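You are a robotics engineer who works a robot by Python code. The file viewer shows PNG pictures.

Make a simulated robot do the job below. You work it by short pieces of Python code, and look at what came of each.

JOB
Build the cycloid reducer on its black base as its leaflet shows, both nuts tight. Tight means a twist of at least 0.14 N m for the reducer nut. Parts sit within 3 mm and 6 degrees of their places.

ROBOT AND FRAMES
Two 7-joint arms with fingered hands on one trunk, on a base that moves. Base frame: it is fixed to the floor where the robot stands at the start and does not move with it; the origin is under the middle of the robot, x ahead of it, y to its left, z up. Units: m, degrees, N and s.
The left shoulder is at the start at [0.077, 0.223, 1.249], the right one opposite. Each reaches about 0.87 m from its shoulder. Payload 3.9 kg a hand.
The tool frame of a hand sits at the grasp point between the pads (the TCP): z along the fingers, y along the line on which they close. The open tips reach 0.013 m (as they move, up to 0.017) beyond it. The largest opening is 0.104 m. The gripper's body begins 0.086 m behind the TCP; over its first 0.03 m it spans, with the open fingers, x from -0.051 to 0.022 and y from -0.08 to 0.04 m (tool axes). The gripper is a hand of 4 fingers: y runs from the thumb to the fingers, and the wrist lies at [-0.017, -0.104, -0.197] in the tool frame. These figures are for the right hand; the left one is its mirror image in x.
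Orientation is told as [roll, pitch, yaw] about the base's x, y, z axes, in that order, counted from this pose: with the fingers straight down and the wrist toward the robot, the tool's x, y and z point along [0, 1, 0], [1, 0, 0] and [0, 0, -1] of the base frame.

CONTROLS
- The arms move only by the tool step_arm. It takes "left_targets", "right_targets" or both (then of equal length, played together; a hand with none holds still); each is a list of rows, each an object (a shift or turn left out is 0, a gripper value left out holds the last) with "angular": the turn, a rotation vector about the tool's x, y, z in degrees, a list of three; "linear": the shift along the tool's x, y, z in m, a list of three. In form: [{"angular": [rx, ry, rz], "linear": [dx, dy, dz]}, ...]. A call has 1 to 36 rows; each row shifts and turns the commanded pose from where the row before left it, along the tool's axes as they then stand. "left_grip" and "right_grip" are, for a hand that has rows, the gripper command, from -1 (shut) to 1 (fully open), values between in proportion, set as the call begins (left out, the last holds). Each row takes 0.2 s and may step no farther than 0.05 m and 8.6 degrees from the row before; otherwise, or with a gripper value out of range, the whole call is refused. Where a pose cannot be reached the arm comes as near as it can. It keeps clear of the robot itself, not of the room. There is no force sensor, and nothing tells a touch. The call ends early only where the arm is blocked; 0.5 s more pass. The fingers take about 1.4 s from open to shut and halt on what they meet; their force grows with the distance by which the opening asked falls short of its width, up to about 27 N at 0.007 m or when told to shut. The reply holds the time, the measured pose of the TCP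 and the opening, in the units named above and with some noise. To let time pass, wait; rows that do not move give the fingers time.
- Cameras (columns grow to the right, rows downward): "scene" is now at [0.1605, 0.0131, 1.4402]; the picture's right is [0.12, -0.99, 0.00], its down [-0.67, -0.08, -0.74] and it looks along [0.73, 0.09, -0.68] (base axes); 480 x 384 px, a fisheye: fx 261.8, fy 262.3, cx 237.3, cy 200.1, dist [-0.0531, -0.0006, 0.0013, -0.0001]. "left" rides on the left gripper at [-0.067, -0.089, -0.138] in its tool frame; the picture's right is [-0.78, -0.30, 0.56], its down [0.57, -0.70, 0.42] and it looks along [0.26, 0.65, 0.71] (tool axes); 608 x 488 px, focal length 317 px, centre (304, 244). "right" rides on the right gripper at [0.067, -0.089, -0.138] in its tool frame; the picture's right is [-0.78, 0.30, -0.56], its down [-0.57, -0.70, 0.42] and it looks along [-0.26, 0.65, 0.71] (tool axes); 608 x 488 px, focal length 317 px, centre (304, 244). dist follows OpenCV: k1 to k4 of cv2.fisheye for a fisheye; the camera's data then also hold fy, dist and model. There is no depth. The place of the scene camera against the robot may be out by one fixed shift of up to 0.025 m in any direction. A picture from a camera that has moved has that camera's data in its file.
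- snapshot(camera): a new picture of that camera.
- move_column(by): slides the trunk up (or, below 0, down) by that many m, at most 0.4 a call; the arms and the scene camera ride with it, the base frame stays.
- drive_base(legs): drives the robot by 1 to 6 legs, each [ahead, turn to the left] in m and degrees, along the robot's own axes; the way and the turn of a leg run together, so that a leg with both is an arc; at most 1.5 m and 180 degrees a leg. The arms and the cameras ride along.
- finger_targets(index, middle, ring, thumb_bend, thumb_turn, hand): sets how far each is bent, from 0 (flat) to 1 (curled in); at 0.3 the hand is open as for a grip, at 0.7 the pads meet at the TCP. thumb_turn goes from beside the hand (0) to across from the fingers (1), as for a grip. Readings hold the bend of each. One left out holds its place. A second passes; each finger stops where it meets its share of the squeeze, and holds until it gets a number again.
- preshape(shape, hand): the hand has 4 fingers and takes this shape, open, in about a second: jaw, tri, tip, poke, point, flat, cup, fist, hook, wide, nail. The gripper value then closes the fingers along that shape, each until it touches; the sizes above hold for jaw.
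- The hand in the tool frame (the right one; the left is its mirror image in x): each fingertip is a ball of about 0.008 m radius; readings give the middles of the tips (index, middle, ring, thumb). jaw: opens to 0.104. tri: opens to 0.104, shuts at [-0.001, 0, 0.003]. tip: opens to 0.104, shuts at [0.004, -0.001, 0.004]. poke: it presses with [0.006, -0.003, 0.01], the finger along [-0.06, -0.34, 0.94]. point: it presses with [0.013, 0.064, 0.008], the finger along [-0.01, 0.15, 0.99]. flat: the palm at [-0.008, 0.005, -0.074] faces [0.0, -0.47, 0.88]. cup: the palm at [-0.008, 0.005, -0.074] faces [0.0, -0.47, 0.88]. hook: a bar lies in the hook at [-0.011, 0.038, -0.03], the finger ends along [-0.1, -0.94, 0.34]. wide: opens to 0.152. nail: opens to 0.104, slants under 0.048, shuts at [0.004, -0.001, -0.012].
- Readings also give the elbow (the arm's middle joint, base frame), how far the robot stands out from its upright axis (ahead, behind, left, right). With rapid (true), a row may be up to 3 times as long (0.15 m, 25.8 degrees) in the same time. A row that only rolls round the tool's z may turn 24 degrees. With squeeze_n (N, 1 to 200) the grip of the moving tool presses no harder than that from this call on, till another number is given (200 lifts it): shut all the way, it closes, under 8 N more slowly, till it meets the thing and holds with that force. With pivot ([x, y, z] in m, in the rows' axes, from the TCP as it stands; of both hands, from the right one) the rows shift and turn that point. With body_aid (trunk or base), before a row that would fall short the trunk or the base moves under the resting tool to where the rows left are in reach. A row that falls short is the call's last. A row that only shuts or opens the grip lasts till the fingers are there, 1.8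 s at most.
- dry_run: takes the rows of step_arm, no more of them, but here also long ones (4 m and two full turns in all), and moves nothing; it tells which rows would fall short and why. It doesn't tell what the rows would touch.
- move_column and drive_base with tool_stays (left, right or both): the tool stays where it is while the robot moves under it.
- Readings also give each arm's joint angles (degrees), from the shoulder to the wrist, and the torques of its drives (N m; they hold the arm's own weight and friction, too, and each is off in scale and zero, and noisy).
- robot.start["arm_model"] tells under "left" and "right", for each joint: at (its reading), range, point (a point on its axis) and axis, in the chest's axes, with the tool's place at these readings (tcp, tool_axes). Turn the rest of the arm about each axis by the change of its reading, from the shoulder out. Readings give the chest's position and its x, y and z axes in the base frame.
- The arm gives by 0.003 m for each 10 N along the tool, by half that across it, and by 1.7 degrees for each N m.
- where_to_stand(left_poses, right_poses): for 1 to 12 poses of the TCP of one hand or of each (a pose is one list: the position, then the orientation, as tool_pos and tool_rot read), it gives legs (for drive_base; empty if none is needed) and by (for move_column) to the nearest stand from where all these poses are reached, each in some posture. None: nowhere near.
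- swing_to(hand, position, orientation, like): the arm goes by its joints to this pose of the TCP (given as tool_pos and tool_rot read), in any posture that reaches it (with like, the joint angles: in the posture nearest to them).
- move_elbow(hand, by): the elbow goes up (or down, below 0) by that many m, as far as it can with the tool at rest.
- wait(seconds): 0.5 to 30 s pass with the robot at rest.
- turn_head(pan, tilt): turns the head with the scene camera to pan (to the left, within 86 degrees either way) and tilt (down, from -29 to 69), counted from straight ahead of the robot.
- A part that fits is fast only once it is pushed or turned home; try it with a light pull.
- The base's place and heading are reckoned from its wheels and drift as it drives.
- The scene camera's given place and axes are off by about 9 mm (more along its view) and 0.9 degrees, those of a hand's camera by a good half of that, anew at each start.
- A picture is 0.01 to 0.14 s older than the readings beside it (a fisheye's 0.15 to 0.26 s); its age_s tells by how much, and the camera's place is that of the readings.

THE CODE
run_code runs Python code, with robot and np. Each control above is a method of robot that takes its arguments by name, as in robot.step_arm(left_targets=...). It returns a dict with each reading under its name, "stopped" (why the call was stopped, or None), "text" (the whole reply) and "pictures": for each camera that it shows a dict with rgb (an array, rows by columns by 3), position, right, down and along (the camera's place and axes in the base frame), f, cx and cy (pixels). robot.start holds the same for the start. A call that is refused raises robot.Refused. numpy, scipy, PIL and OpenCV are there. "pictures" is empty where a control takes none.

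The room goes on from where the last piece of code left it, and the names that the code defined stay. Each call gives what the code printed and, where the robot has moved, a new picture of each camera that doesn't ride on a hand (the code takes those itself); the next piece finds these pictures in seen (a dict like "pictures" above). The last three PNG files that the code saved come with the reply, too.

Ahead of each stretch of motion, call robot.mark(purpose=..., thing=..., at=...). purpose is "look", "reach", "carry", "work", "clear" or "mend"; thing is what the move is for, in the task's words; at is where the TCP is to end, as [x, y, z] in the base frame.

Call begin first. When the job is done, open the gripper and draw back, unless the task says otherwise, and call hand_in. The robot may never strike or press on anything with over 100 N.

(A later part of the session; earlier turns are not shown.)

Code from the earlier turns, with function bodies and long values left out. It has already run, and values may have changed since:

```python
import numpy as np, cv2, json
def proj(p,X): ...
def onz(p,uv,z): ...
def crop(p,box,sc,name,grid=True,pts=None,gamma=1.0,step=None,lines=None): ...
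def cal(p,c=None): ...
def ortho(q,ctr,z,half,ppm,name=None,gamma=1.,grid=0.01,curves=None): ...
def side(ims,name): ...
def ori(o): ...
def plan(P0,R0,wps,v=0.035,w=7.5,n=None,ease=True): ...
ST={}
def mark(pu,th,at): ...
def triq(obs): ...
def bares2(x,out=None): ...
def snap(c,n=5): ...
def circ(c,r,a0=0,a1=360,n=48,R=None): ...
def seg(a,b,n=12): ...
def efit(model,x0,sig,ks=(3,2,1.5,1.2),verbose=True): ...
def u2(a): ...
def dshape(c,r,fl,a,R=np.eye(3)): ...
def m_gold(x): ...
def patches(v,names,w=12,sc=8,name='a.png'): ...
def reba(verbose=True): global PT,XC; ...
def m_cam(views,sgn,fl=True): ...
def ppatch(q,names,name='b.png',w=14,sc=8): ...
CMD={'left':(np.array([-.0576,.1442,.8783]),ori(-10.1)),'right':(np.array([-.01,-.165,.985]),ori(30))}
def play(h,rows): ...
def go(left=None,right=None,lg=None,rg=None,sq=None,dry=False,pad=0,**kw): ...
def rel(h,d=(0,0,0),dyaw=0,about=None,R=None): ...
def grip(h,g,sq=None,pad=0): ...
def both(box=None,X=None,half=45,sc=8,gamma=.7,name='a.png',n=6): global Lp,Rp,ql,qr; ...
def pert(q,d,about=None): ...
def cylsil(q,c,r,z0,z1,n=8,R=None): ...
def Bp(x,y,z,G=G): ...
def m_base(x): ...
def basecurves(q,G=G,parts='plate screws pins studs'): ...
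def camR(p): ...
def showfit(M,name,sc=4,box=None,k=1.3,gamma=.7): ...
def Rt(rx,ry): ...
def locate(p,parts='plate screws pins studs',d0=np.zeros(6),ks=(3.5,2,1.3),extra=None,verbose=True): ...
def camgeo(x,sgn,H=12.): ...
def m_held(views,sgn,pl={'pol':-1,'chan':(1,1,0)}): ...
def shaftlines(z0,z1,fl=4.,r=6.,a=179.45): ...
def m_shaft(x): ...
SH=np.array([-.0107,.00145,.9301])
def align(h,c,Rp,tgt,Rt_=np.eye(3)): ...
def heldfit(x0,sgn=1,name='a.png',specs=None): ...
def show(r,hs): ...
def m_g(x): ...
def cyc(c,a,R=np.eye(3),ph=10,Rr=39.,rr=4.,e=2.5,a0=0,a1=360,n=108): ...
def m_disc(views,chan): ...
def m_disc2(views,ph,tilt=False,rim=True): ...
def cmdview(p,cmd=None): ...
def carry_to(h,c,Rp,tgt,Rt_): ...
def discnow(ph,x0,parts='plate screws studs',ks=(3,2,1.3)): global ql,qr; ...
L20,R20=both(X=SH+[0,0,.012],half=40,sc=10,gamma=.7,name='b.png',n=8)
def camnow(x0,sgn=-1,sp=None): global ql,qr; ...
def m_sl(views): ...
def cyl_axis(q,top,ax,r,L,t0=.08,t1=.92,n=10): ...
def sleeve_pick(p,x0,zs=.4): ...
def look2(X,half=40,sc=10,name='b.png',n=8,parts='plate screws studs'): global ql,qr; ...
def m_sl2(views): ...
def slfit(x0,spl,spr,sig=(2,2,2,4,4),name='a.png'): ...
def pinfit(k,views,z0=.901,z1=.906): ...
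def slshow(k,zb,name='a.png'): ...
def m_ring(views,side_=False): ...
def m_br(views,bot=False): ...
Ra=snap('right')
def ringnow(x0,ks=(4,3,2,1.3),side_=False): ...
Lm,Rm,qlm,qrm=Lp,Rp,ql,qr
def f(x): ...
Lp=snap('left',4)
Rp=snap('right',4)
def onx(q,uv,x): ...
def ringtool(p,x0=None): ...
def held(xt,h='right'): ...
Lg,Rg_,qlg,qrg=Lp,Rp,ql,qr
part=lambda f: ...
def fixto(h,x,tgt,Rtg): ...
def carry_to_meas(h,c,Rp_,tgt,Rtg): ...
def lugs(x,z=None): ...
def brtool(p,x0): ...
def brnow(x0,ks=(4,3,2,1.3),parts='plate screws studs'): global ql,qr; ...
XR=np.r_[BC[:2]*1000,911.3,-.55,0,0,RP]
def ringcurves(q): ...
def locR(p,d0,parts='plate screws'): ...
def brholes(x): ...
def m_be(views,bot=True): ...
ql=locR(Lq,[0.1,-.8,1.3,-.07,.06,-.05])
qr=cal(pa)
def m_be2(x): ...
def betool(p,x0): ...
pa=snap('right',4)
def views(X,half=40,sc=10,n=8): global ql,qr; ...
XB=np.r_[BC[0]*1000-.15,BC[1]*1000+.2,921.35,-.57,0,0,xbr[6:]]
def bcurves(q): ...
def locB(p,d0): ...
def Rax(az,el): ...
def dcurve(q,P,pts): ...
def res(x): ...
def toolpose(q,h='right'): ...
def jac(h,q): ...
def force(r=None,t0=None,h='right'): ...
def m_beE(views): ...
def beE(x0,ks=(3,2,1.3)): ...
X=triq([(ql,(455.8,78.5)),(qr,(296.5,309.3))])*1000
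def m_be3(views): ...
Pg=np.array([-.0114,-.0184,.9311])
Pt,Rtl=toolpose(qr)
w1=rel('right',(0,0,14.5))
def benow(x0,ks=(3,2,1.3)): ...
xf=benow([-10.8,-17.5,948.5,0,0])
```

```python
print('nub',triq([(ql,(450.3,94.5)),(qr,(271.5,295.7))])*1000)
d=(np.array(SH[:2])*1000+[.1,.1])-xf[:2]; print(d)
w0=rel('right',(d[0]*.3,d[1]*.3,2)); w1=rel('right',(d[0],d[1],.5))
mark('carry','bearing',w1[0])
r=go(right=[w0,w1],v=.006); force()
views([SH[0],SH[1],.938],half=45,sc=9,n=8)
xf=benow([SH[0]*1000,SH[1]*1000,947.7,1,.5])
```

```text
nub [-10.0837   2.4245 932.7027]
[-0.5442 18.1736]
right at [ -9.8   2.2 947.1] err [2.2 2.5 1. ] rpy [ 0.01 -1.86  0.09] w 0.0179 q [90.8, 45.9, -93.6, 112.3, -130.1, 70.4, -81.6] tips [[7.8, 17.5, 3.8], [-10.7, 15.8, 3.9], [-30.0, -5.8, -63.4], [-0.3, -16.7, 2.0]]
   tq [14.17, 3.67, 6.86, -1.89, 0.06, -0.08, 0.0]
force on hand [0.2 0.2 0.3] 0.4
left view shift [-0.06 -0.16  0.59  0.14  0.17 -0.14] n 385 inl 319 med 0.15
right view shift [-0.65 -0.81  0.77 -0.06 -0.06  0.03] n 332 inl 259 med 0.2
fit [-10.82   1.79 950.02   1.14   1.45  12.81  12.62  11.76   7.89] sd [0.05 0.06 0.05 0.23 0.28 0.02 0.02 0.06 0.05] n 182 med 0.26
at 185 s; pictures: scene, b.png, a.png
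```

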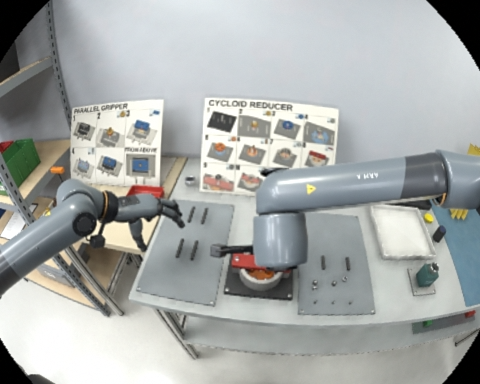

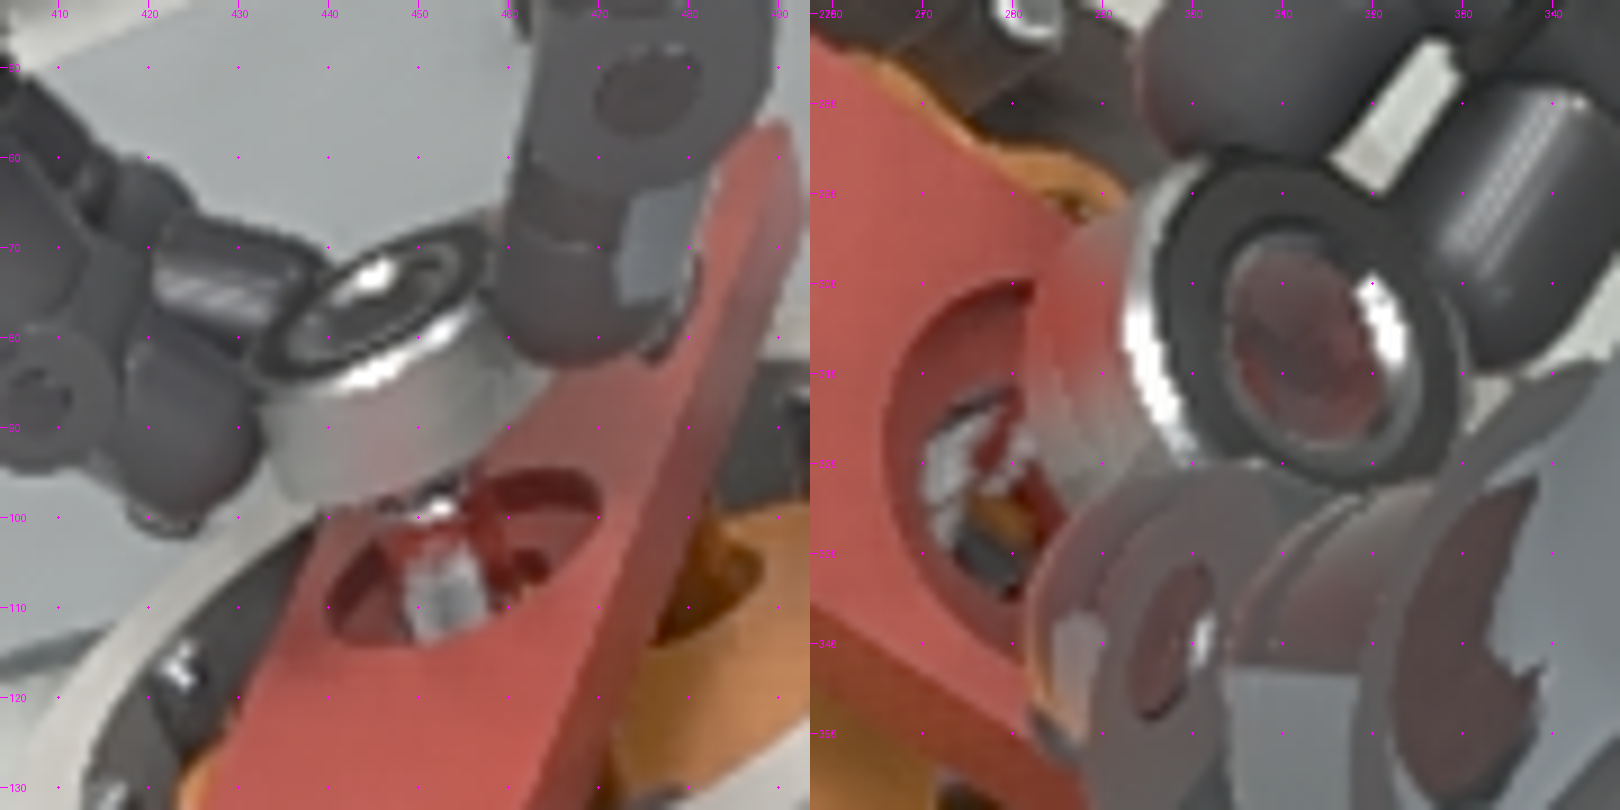

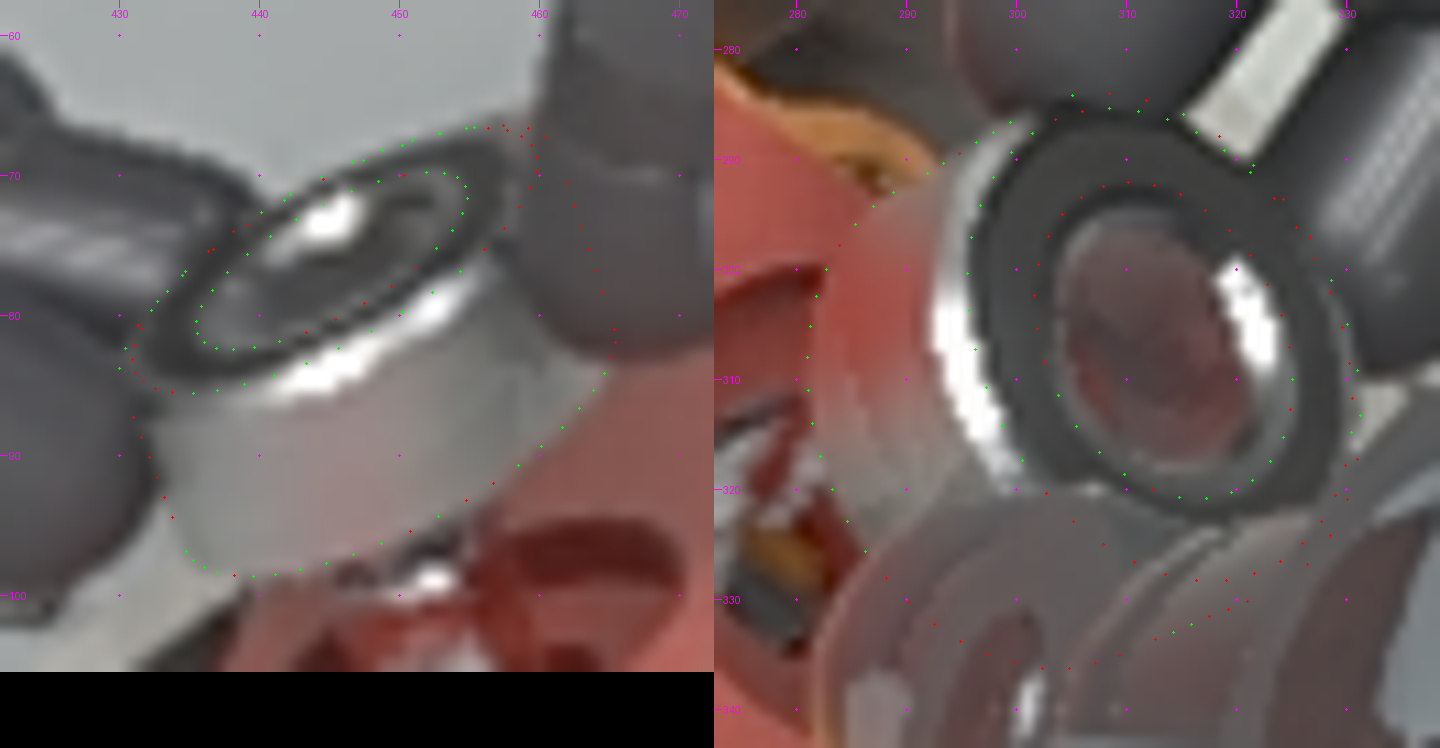

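```python
w0=rel('right',(.3,-.25,-3),R=Rt(0,-.8),about=xf[:3]/1000-[0,0,.006]); w1=(w0[0]+[0,0,-.0085],w0[1])
mark('carry','bearing',w1[0])
r=go(right=[w0,w1],v=.003); force()
views([SH[0],SH[1],.932],half=45,sc=9,n=6)
xf=benow([SH[0]*1000,SH[1]*1000,938.8,1,.5],ks=(4,3,2,1.3))
```

```text
right at [ -9.6   2.3 936.7] err [2.  2.8 2.1] rpy [ 0.17 -2.71  0.09] w 0.0179 q [89.8, 45.0, -94.4, 112.0, -132.6, 70.2, -80.0] tips [[7.8, 17.5, 3.8], [-10.7, 15.8, 3.9], [-30.0, -5.8, -63.4], [-0.3, -16.7, 2.0]]
   tq [13.33, 3.16, 7.13, -1.96, -0.09, 0.12, -0.02]
force on hand [-0.2  0.4  0.7] 0.8
left view shift [-0.02 -0.29  0.53  0.21  0.21 -0.15] n 366 inl 276 med 0.17
right view shift [ 0.05 -1.2  -0.16 -0.05 -0.    0.03] n 338 inl 253 med 0.2
fit [ -9.74   1.39 938.46   2.31  -0.69  12.79  12.61  11.52   7.96] sd [0.05 0.06 0.06 0.25 0.31 0.02 0.02 0.06 0.05] n 180 med 0.34
at 187 s; pictures: scene, b.png, a.png
```

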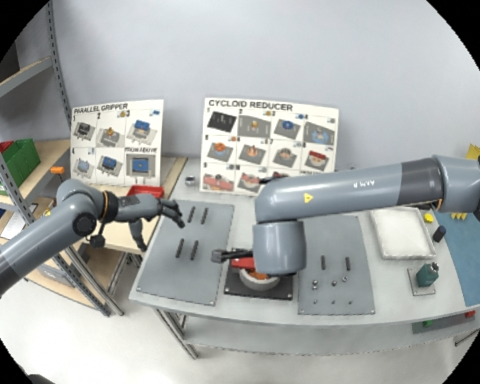

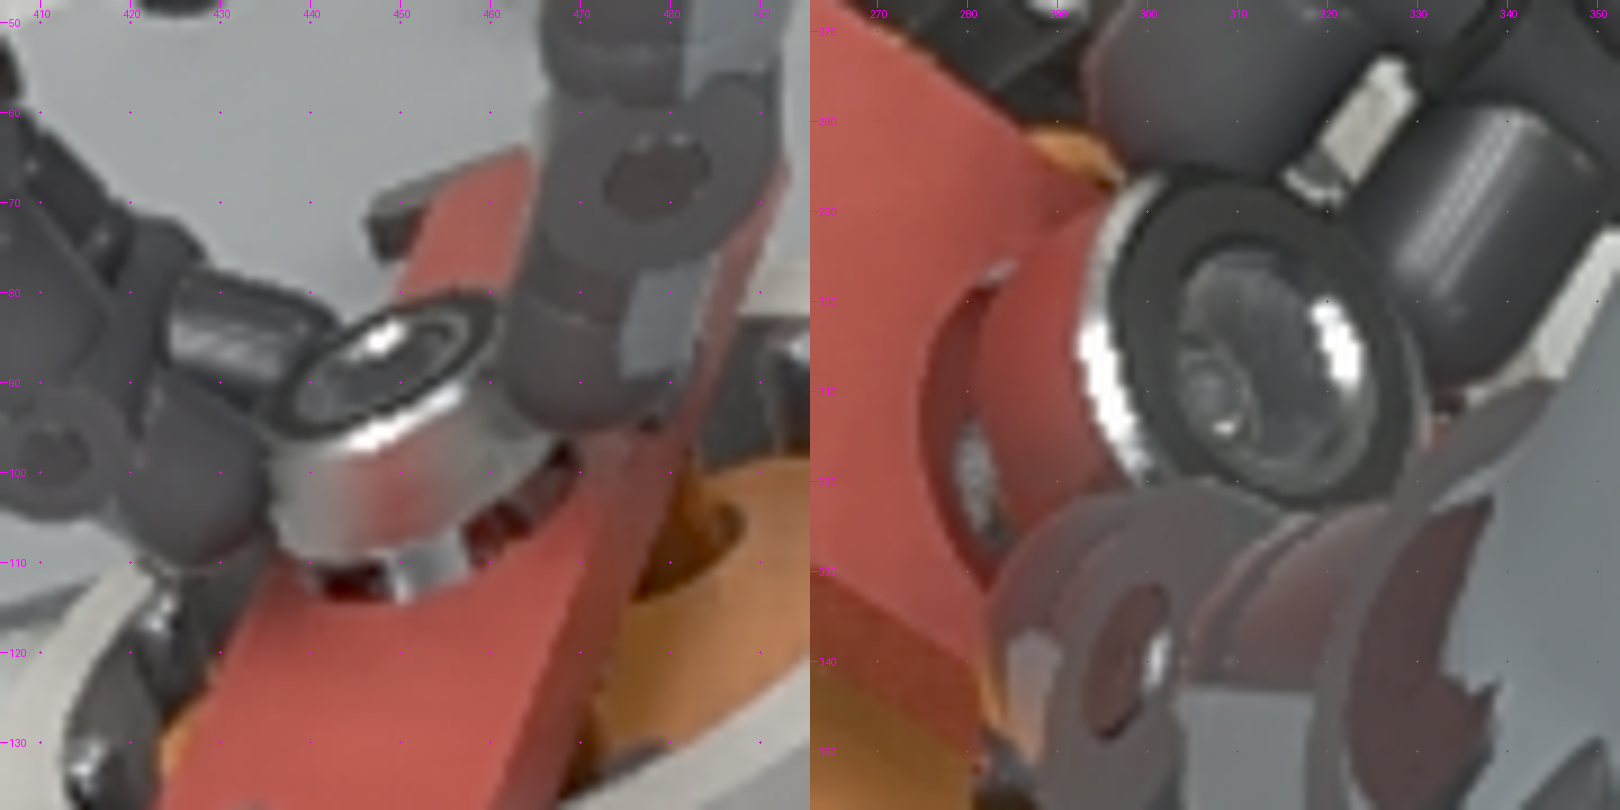

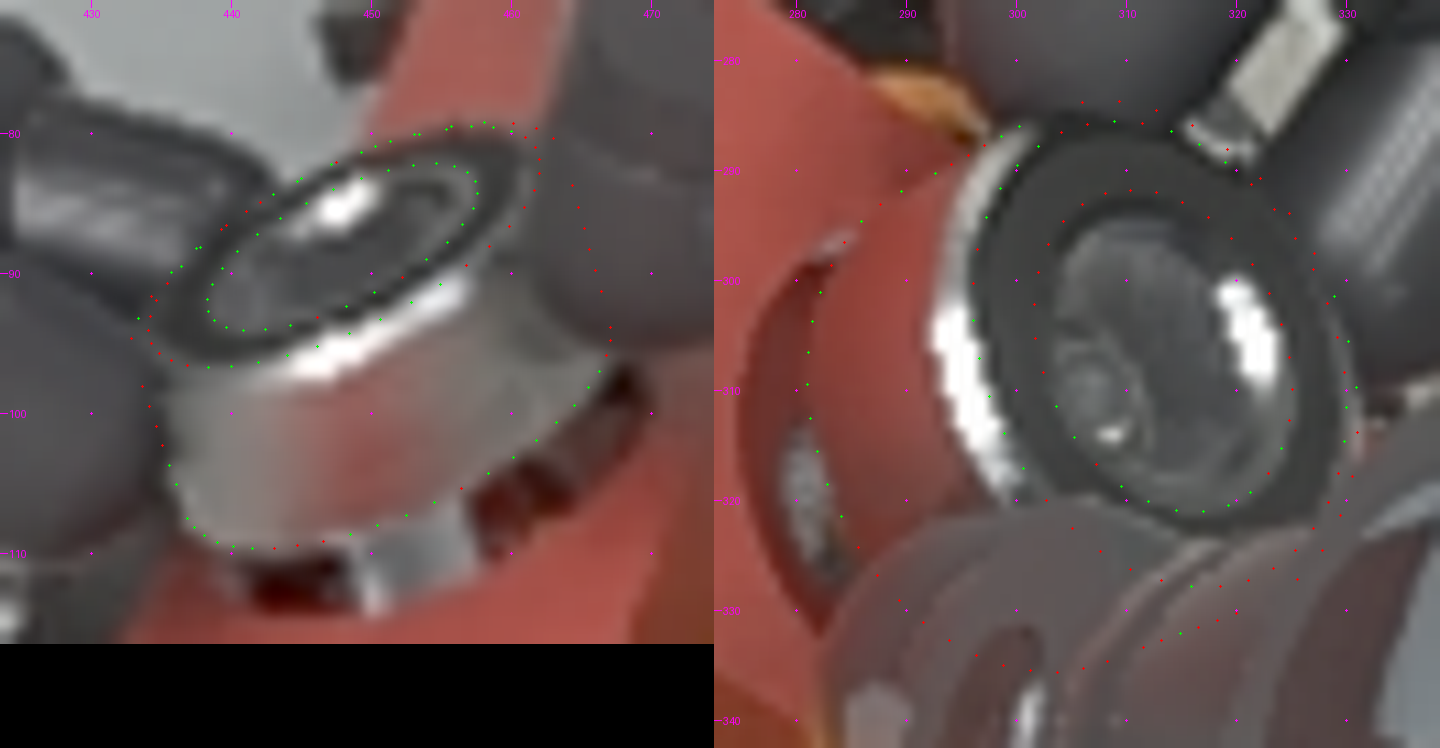

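```python
w0=rel('right',(-.8,0,-2)); w1=rel('right',(-.8,0,-6))
mark('carry','bearing',w1[0])
r=go(right=[w0,w1],v=.003); force()
views([SH[0],SH[1],.928],half=45,sc=9,n=4)
xf=benow([SH[0]*1000,SH[1]*1000,932.8,1,0],ks=(4,3,2,1.3))
```

```text
right at [-10.3   1.4 930.3] err [2.2 1.9 1.7] rpy [ 0.12 -2.88  0.11] w 0.0186 q [89.3, 44.6, -94.8, 112.0, -133.6, 70.2, -79.3] tips [[7.7, 18.0, 2.5], [-10.7, 15.8, 3.9], [-30.0, -4.2, -64.0], [-0.3, -16.7, 2.0]]
   tq [11.81, 2.96, 5.13, -1.0, 0.54, 0.28, -0.22]
force on hand [2.  2.  3.4] 4.4
left view shift [-0.19 -0.32  0.7   0.18  0.16 -0.13] n 363 inl 266 med 0.2
right view shift [-0.06 -0.35  0.78  0.02 -0.04  0.04] n 307 inl 227 med 0.2
fit [-11.25   2.01 933.69   2.58  -1.37  12.79  12.61  11.46   7.66] sd [0.05 0.06 0.06 0.28 0.29 0.02 0.02 0.05 0.05] n 180 med 0.3
at 188 s; pictures: scene, b.png, a.png
```

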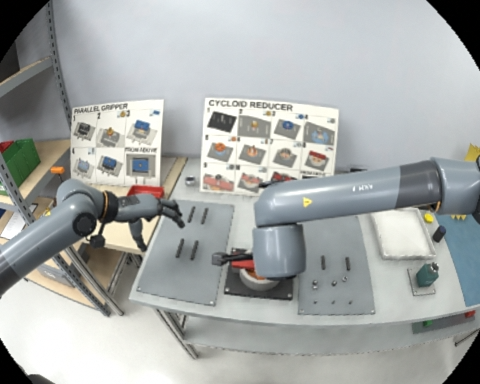

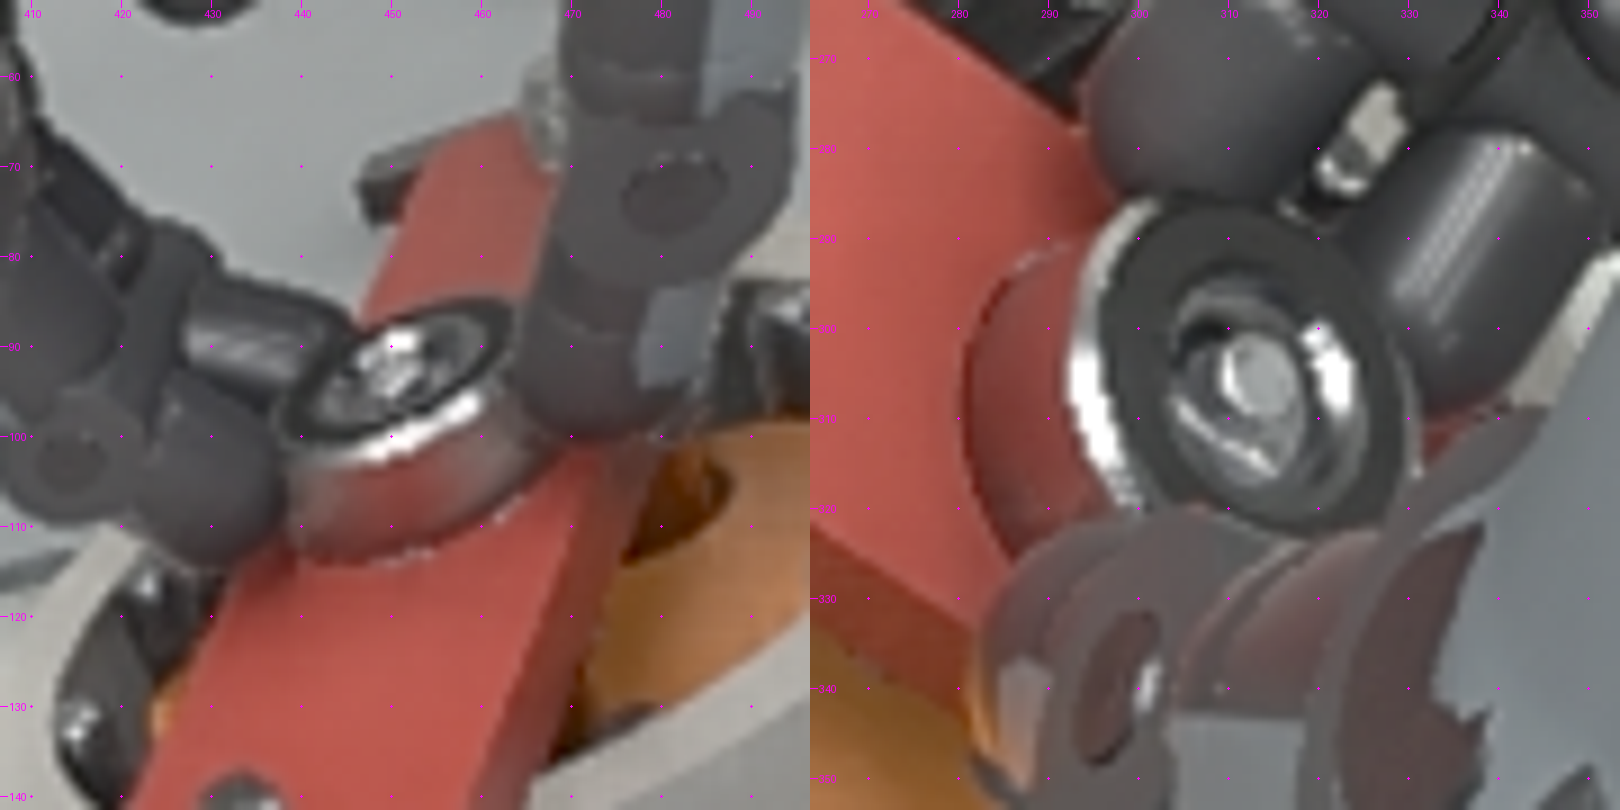

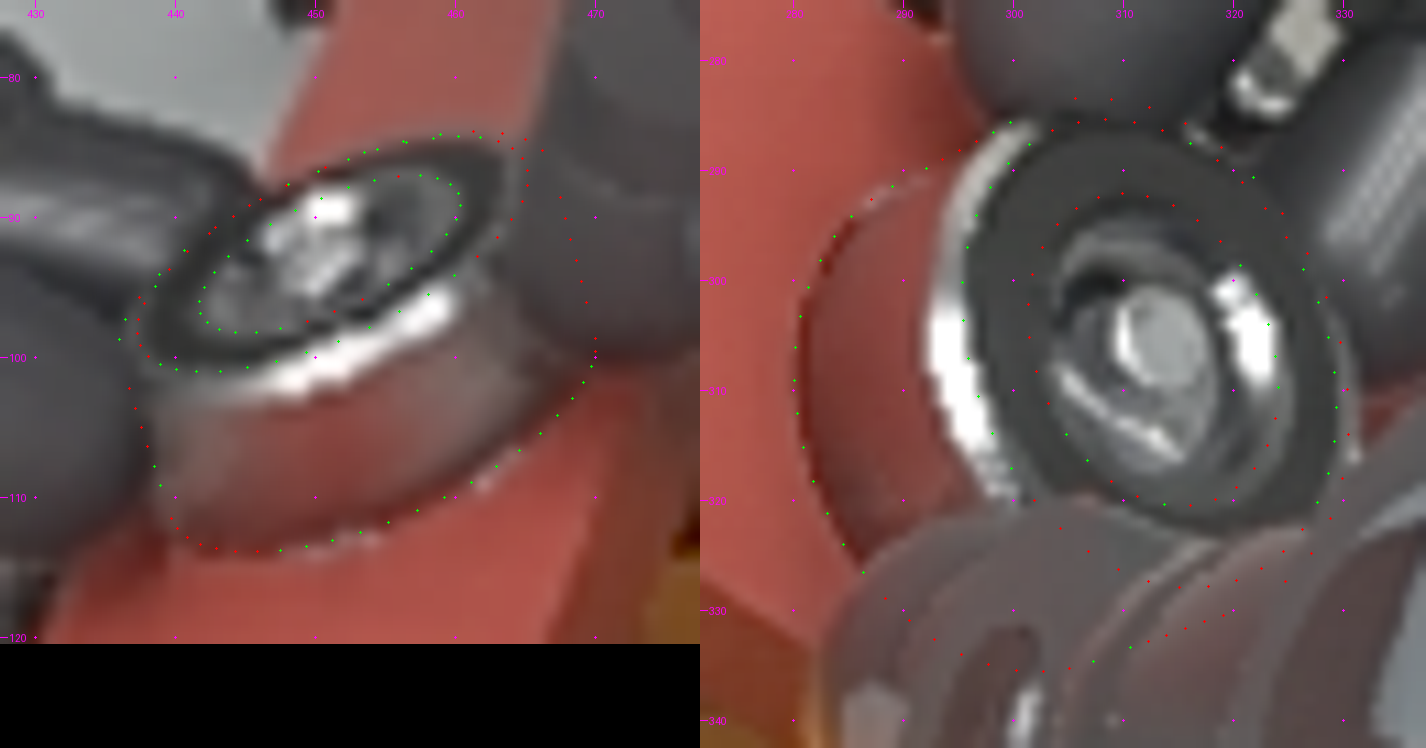

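```python
mark('clear','bearing',CMD['right'][0])
r=grip('right',-.25,pad=3); force()
views([SH[0],SH[1],.925],half=45,sc=9,n=6)
X=triq([(ql,(452,97)),(qr,(306,307))])*1000; print(X)
```

```text
right at [-12.3   1.4 929.8] err [0.2 1.8 1.2] rpy [ 0.09 -2.76  0.08] w 0.0396 q [89.2, 44.5, -94.9, 111.8, -133.6, 70.1, -79.4] tips [[8.3, 27.3, 4.8], [-10.7, 26.8, 3.8], [-29.8, -7.3, -53.2], [-0.1, -28.3, 2.8]]
   tq [13.92, 3.64, 7.17, -1.9, 0.07, -0.05, -0.02]
force on hand [ 0.4  0.2 -0.1] 0.5
left view shift [-0.07 -0.66  0.16  0.24 -0.11 -0.  ] n 361 inl 242 med 0.27
right view shift [ 1.56 -0.67 -0.66  0.08 -0.27  0.22] n 302 inl 195 med 0.28
[-13.2108   4.4198 930.0453]
at 190 s; pictures: scene, b.png
```

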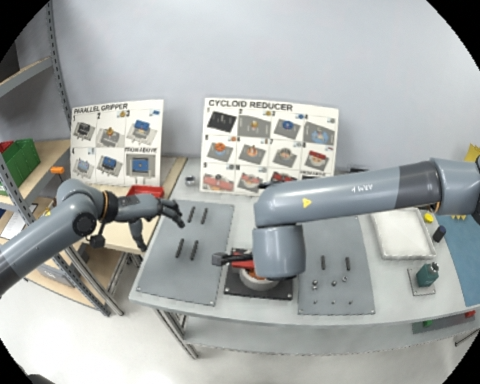

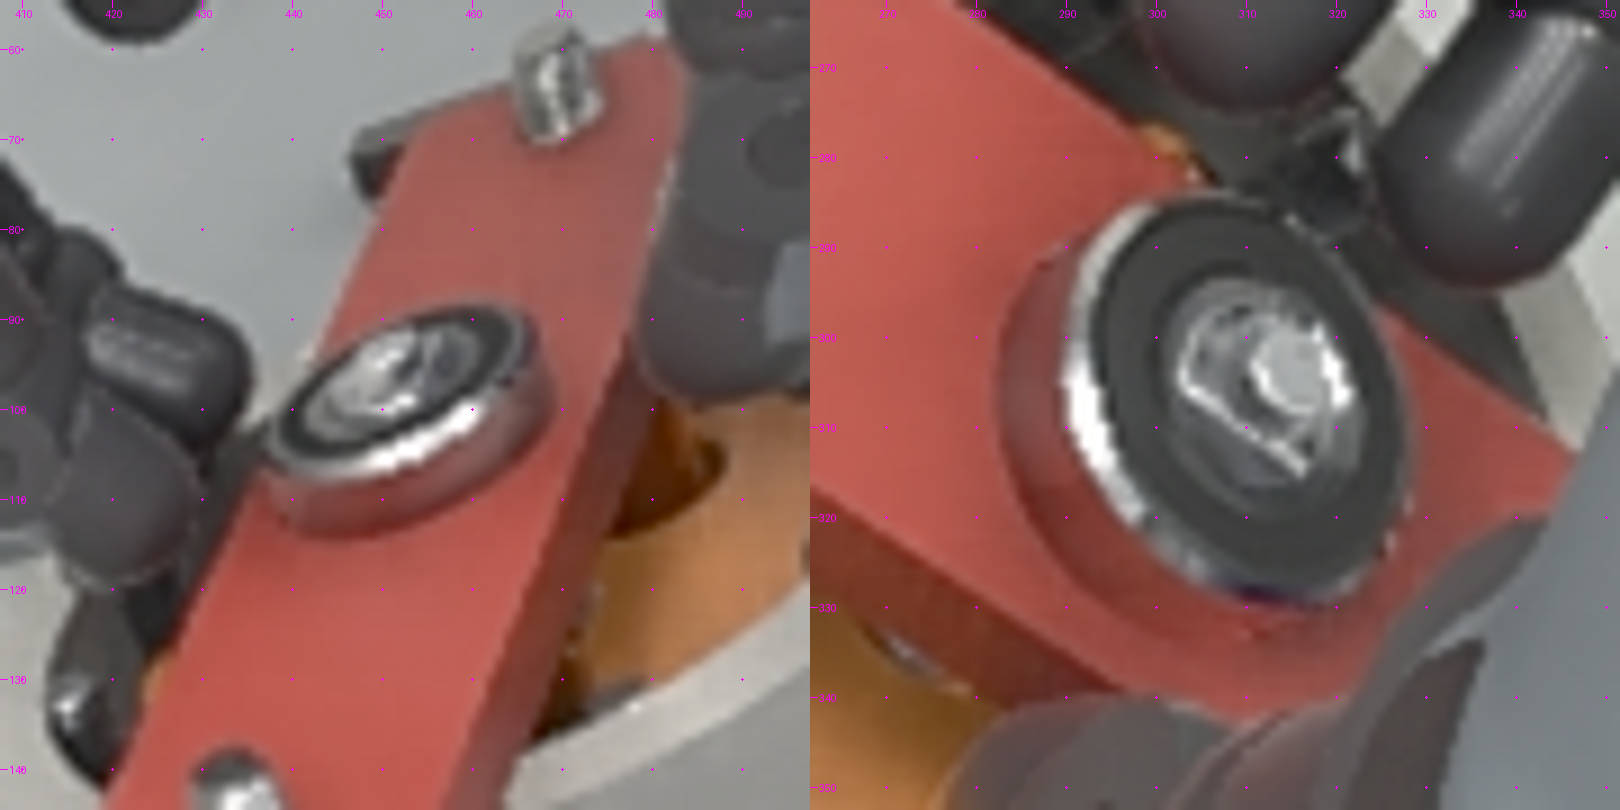

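```python
def bcurves(q):
    M=m_br([q],True)(XB); return M[3:]+[m_ring([q],True)(XR)[i] for i in(0,1,2,-1)]
ql=locB(Lp,[0,-.3,.6,.17,.17,-.13]); qr=locB(Rp,[.3,-.7,.3,0,-.05,.05])
def m_top(x):
    return [k for i,k in enumerate(m_be3([ql,qr])(np.r_[x[:5],12.8,12.6,x[5:7]])) if i%6<3]
xf=efit(m_top,[-10.6,1.6,928.5,0,0,11.6,7.8],[2,2,2,2,2,.3,.3],ks=(3,2,1.3))
side([showfit([k for k in m_top(xf) if k[0] is q],None,s) for q,s in((ql,14),(qr,11))],'a.png')
# counterbore depth from the stored right views of the bridge
for nm in ['Rg_','Rn','Rm','Ra']:
    pass
q=qlg
Xc=np.array([.032,-.1935,.8862])
qq=cal(Ra) 
for nm in [k for k in globals() if isinstance(globals()[k],dict) and globals()[k].get('cam')=='right' and 'rgb' in globals()[k] and k[0]=='R']:
    qq=cal(globals()[nm]); u=proj(qq,Xc); print(nm,u.round(),np.linalg.norm(qq['position']-Xc).round(3))
```

```text
left view shift [-0.02 -0.65  0.12  0.26 -0.05  0.  ] n 328 inl 225 med 0.27
right view shift [ 1.64 -0.62 -0.67  0.04 -0.15  0.22] n 274 inl 172 med 0.31
fit [-10.48   1.76 929.28   2.72   1.75  11.99   8.09] sd [0.07 0.07 0.08 0.25 0.28 0.04 0.05] n 143 med 0.31
R0 [261. 152.] 0.578
R1 [195. 445.] 0.387
R2 [292. 345.] 0.283
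R1f [196. 446.] 0.387
R3 [292. 345.] 0.283
R4 [292. 345.] 0.283
Rp [463. 397.] 0.344
R6 [292. 345.] 0.283
R7 [292. 345.] 0.283
R8 [292. 345.] 0.283
R9 [292. 345.] 0.283
R10 [292. 345.] 0.283
R11 [292. 345.] 0.283
R15 [292. 346.] 0.282
R16 [292. 348.] 0.28
R20 [292. 348.] 0.281
Ra [158. 493.] 0.2
Rb [197. 516.] 0.16
Rc [198. 513.] 0.161
Rd [394. 324.] 0.303
Rm [431. 400.] 0.37
Rg_ [465. 316.] 0.261
Rn [468. 319.] 0.269
at 190 s; pictures: a.png
```

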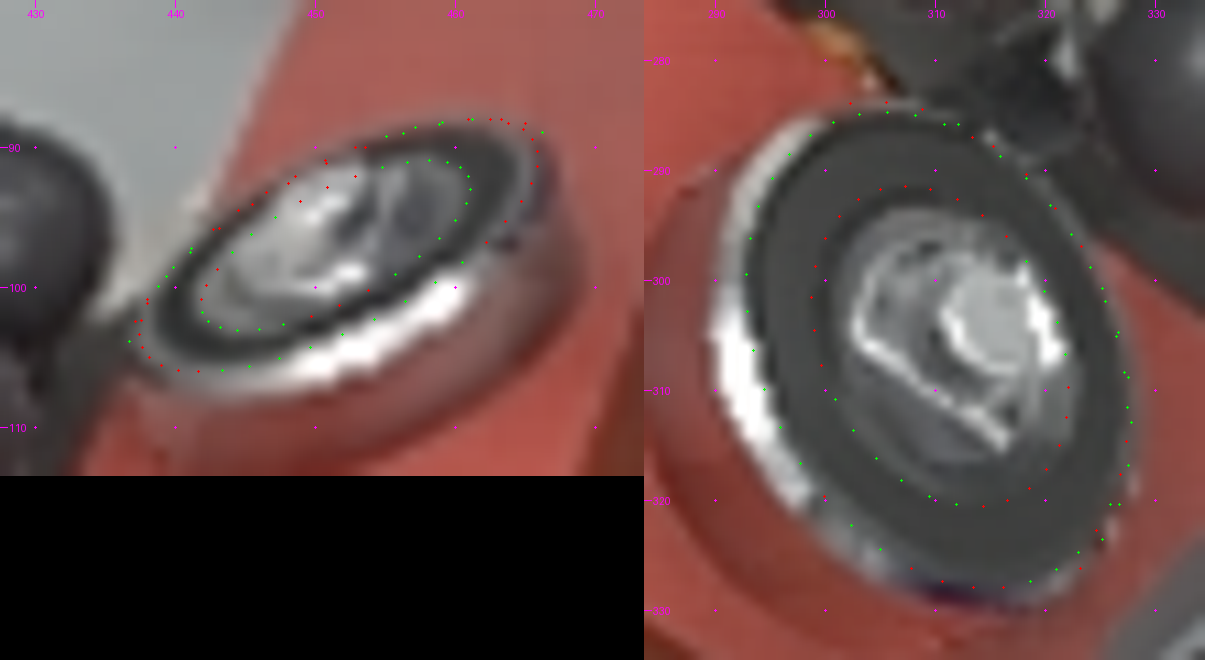

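```python
qh=cmdview(pa,(np.array([-.047,-.2691,.906]),ori(0)))
C=np.array([onz(qh,uv,.8733) for uv in [(223.3,228.3),(234.3,229.3),(241,238.3),(237.3,247),(225.7,245.7),(220,236.7)]])*1000
c=C.mean(0); a=np.degrees(np.arctan2(C[:,1]-c[1],C[:,0]-c[0])); print(c,np.hypot(*(C-c)[:,:2].T).round(1),a.round(0),(a%60).round(0))
q=cal(R20); u=proj(q,[-.0164,-.2144,.873]).round().astype(int)
side([ortho(q,(-.0164,-.2144),.875,.014,25,gamma=.7,grid=.005),ortho(cal(Rm),(-.0164,-.2144),.875,.014,25,gamma=.7,grid=.005)],'a.png')
def tryturn(P,y0,y1,h='right'):
    W=[(np.array(P),y0)]; n=int(abs(y1-y0)//20)
    rows=plan(*CMD[h],W,v=.049,w=8.4,ease=False)
    rows+=[{'angular':[0,0,-(y1-y0)/n]}]*n
    r=robot.dry_run(**{h+'_targets':rows[:36]}); print(len(rows)-n,'+',n,r['text'].split('\n')[0][:400])
for s in(1,-1):
    P=Bp(0,s*57,922)
    for y0 in(40,50):
        print(s,y0); tryturn(P,y0,y0-300)
```

```text
[ -17.0959 -215.7882  873.3   ] [7.3 7.  7.3 7.4 7.  6.8] [  69.    6.  -54. -113. -177.  126.] [9. 6. 6. 7. 3. 6.]
1 40
5 + 15 every row is in reach
1 50
6 + 15 every row is in reach
-1 40
5 + 15 every row is in reach
-1 50
6 + 15 every row is in reach
at 190 s; pictures: scene, a.png
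```

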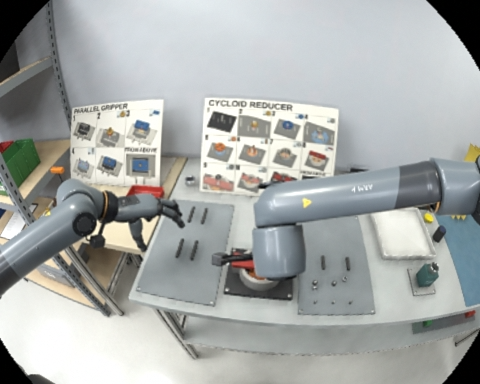

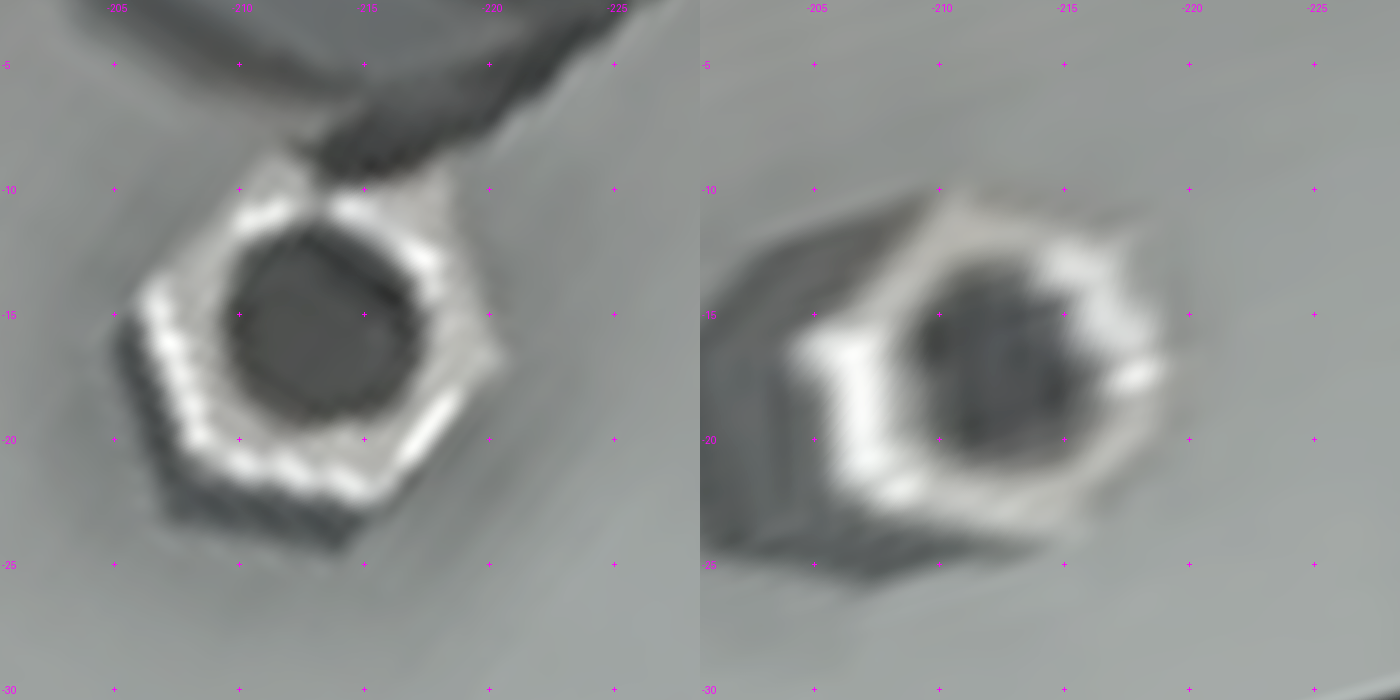

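```python
print([ (onz(qh,uv,.8745)*1000).round(1) for uv in [(258.3,219),(268,223),(282,184.5),(289.5,190)]])
Pn=np.array([-.017,-.2155,.872])
for y in(45,40,35,-18):
    print(y,end=' '); rows=plan(*CMD['right'],[(CMD['right'][0]+[0,0,.03],0),([-.015,-.15,.96],y*.7),(Pn+[0,0,.04],y),(Pn,y)],v=.04); r=robot.dry_run(right_targets=rows); print(r['text'].split('\n')[0][:300])
```

```text
[array([   8. , -224.6,  874.5]), array([  10.3, -231.7,  874.5]), array([  50.7, -226.4,  874.5]), array([  51.1, -233.6,  874.5])]
45 right hand would fall short: row 7, 8 (row 7: joint 7 at its end (1 is at the shoulder); short by 0.024 m and 4.0 degrees; another posture of the arm reaches the last pose; with body_aid the robot looks for a place from which the rows are in reach)
40 right hand would fall short: row 7, 9 (row 7: joint 7 at its end (1 is at the shoulder); short by 0.01 m and 1.0 degrees; another posture of the arm reaches the last pose; with body_aid the robot looks for a place from which the rows are in reach)
35 every row is in reach
-18 every row is in reach
at 190 s; pictures: scene
```

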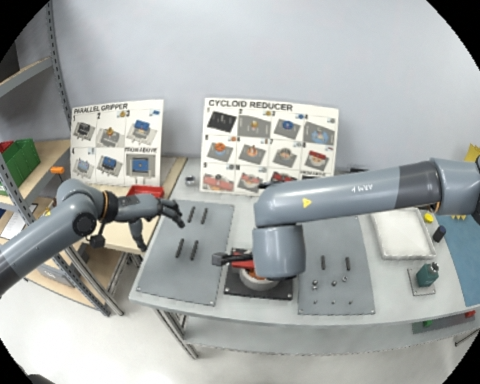

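```python
P0=CMD['right'][0]
mark('clear','bearing',P0+[0,0,.03])
mark('reach','reducer nut',Pn+[0,0,.035])
r=go(right=[(P0+[0,0,.028],0),(P0+[0,-.045,.042],6),([-.016,-.16,.955],24),(Pn+[0,0,.035],34)],v=.04)
r=robot.preshape(shape='nail',hand='right'); show(r,['right'])
pa=snap('right',6); qc=cmdview(pa); u=proj(qc,Pn).round().astype(int)
side([crop(qc,(u[0]-25,u[1]-25,u[0]+25,u[1]+25),16,None,gamma=.7),ortho(qc,(-.017,-.2155),.8735,.014,28,gamma=.7,grid=.005)],'a.png')
crop(qc,(100,100,500,488),3,'b.png',gamma=.8)
```

```text
right at [ -15.8 -213.7  906.9] err [ 1.2  1.8 -0.1] rpy [ 0.15  0.05 33.6 ] w 0.0396 q [85.4, 87.5, -114.5, 112.1, -96.5, 16.1, -168.4] tips [[8.3, 27.3, 4.8], [-10.7, 26.8, 3.8], [-29.8, -7.3, -53.2], [-0.1, -28.3, 2.8]]
   tq [10.81, 3.25, 6.28, -1.29, 0.81, -0.65, -0.02]
right at [ -15.7 -213.6  907.1] err [1.3 1.9 0.1] rpy [ 0.13  0.06 33.62] w 0.091 q [85.5, 87.5, -114.4, 112.2, -96.7, 16.2, -168.2] tips [[12.1, 57.8, 3.2], [-10.3, -4.8, -42.2], [-29.8, -7.3, -53.2], [0.2, -59.1, 1.3]]
   tq [10.87, 2.9, 6.02, -1.55, 0.93, -0.75, -0.01]
at 193 s; pictures: scene, a.png, b.png
```

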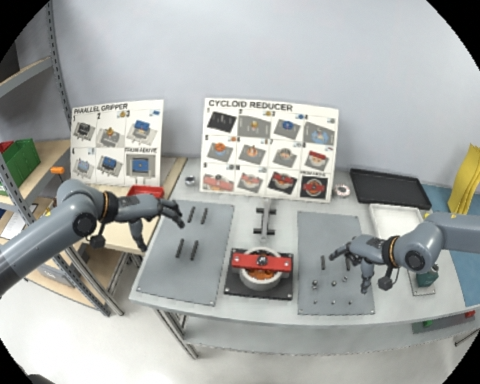

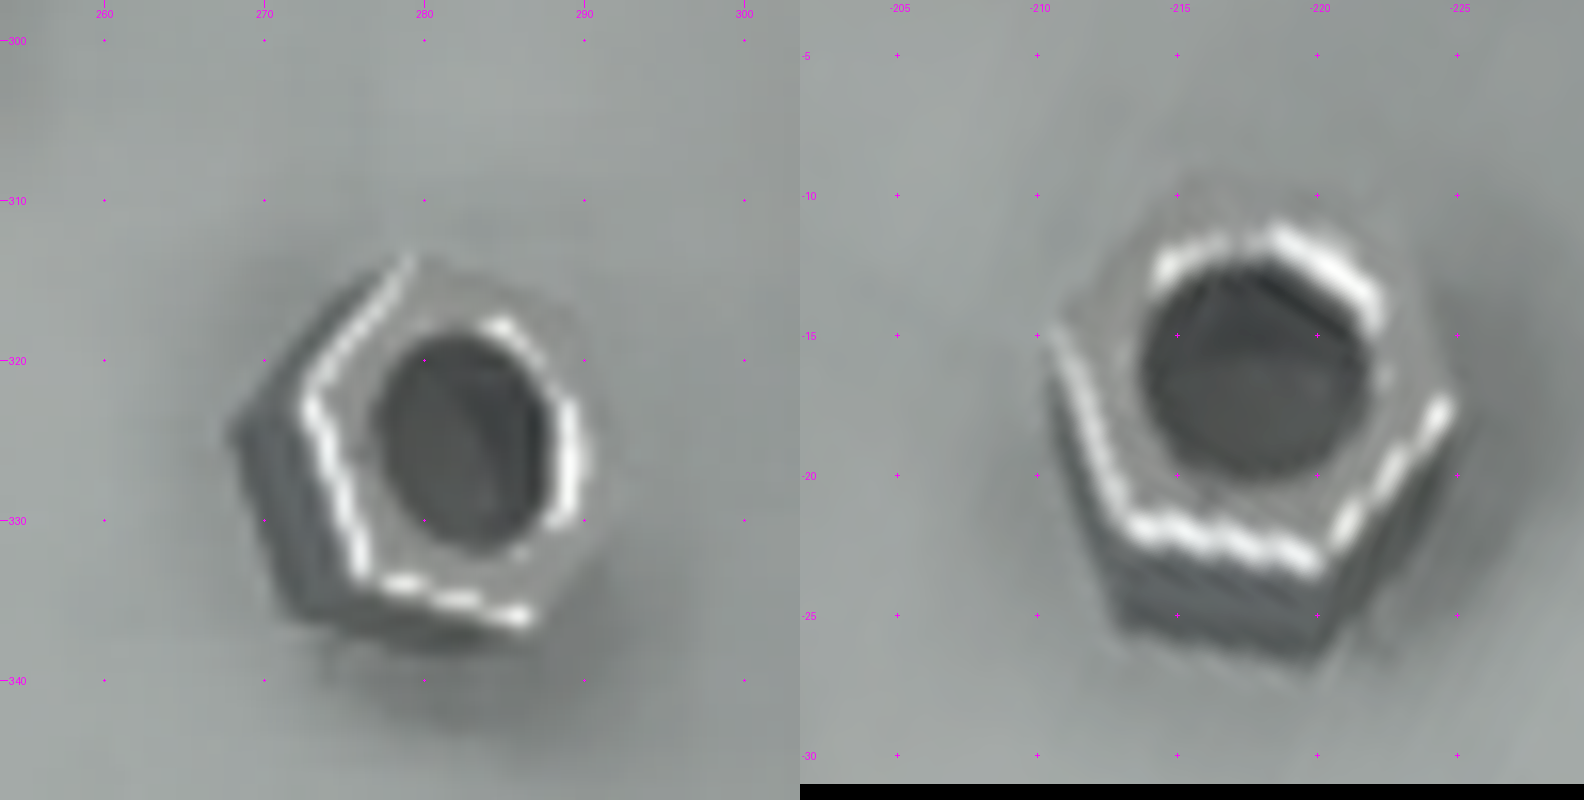

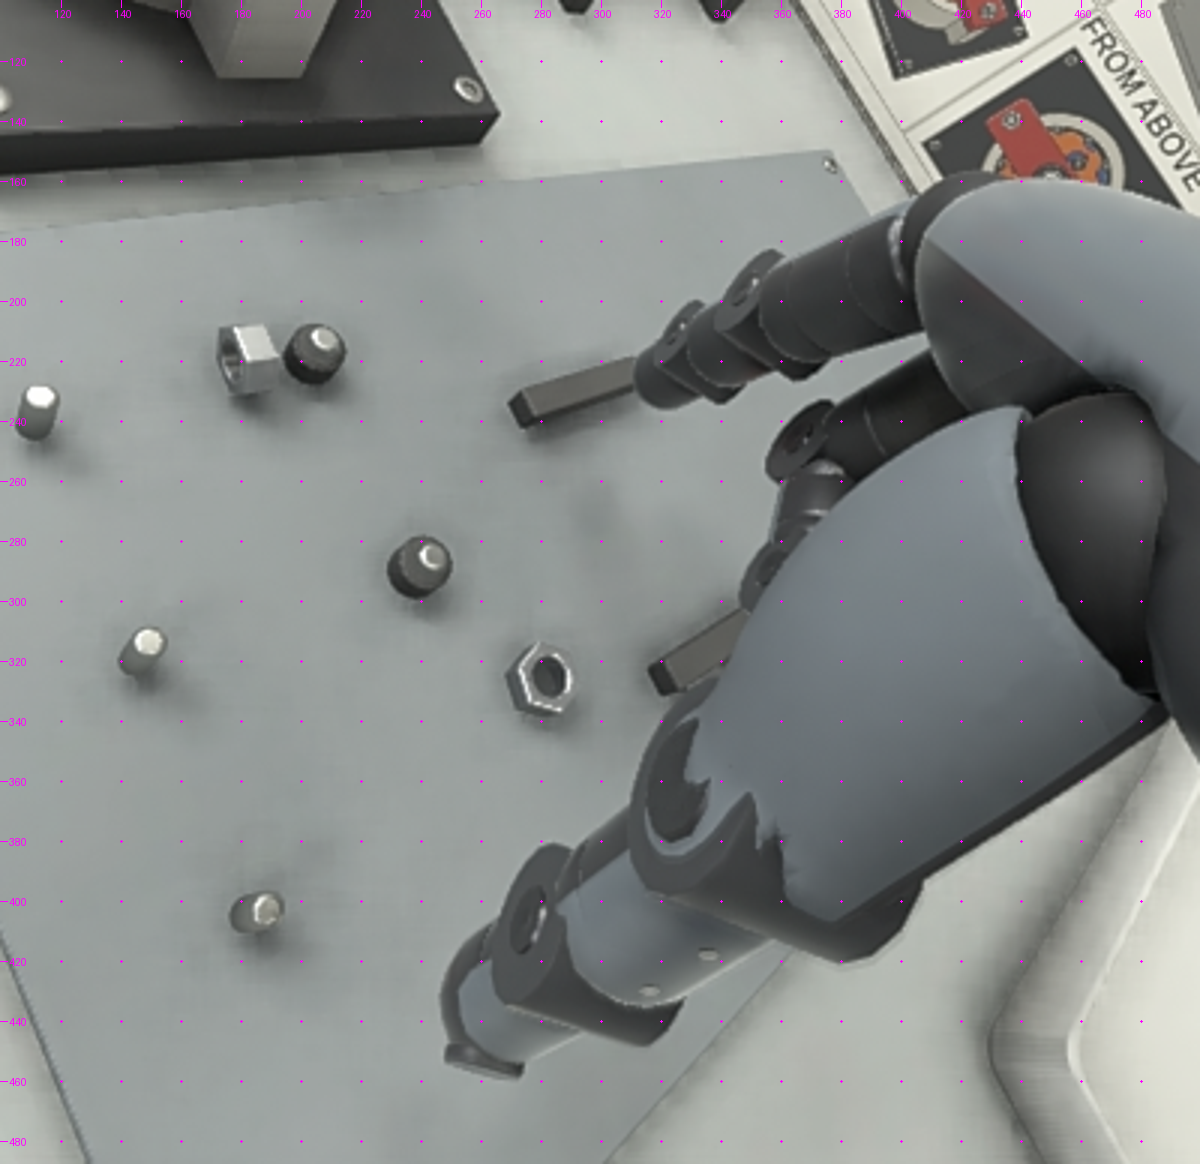

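```python
Pn=np.array([-.0162,-.2177,.8735]); Rn_=ori(35)
Pp=Pn-Rn_[:,0]*.004+[0,0,.0135]
mark('reach','reducer nut',Pp-[0,0,.015])
r=go(right=[(Pp,35)],rg=-.55,n=6,pad=1)
print(r['right_bend'])
both(X=Pn+[0,0,.012],half=40,sc=10,n=6,name='b.png')
```

```text
right at [ -14.  -219.9  888.1] err [-0.1  1.1  1.1] rpy [ 0.19  0.19 34.59] w 0.0255 q [90.7, 84.0, -124.5, 109.1, -90.7, 10.0, -173.6] tips [[9.0, 18.1, -11.9], [-11.2, -2.7, -46.6], [-29.8, -7.3, -53.2], [0.8, -21.0, -13.3]]
   tq [10.49, 1.77, 6.38, -1.68, 0.82, -0.77, 0.04]
[0.72, 0.93, 0.95, 0.5, 1.0]
at 195 s; pictures: scene, b.png
```

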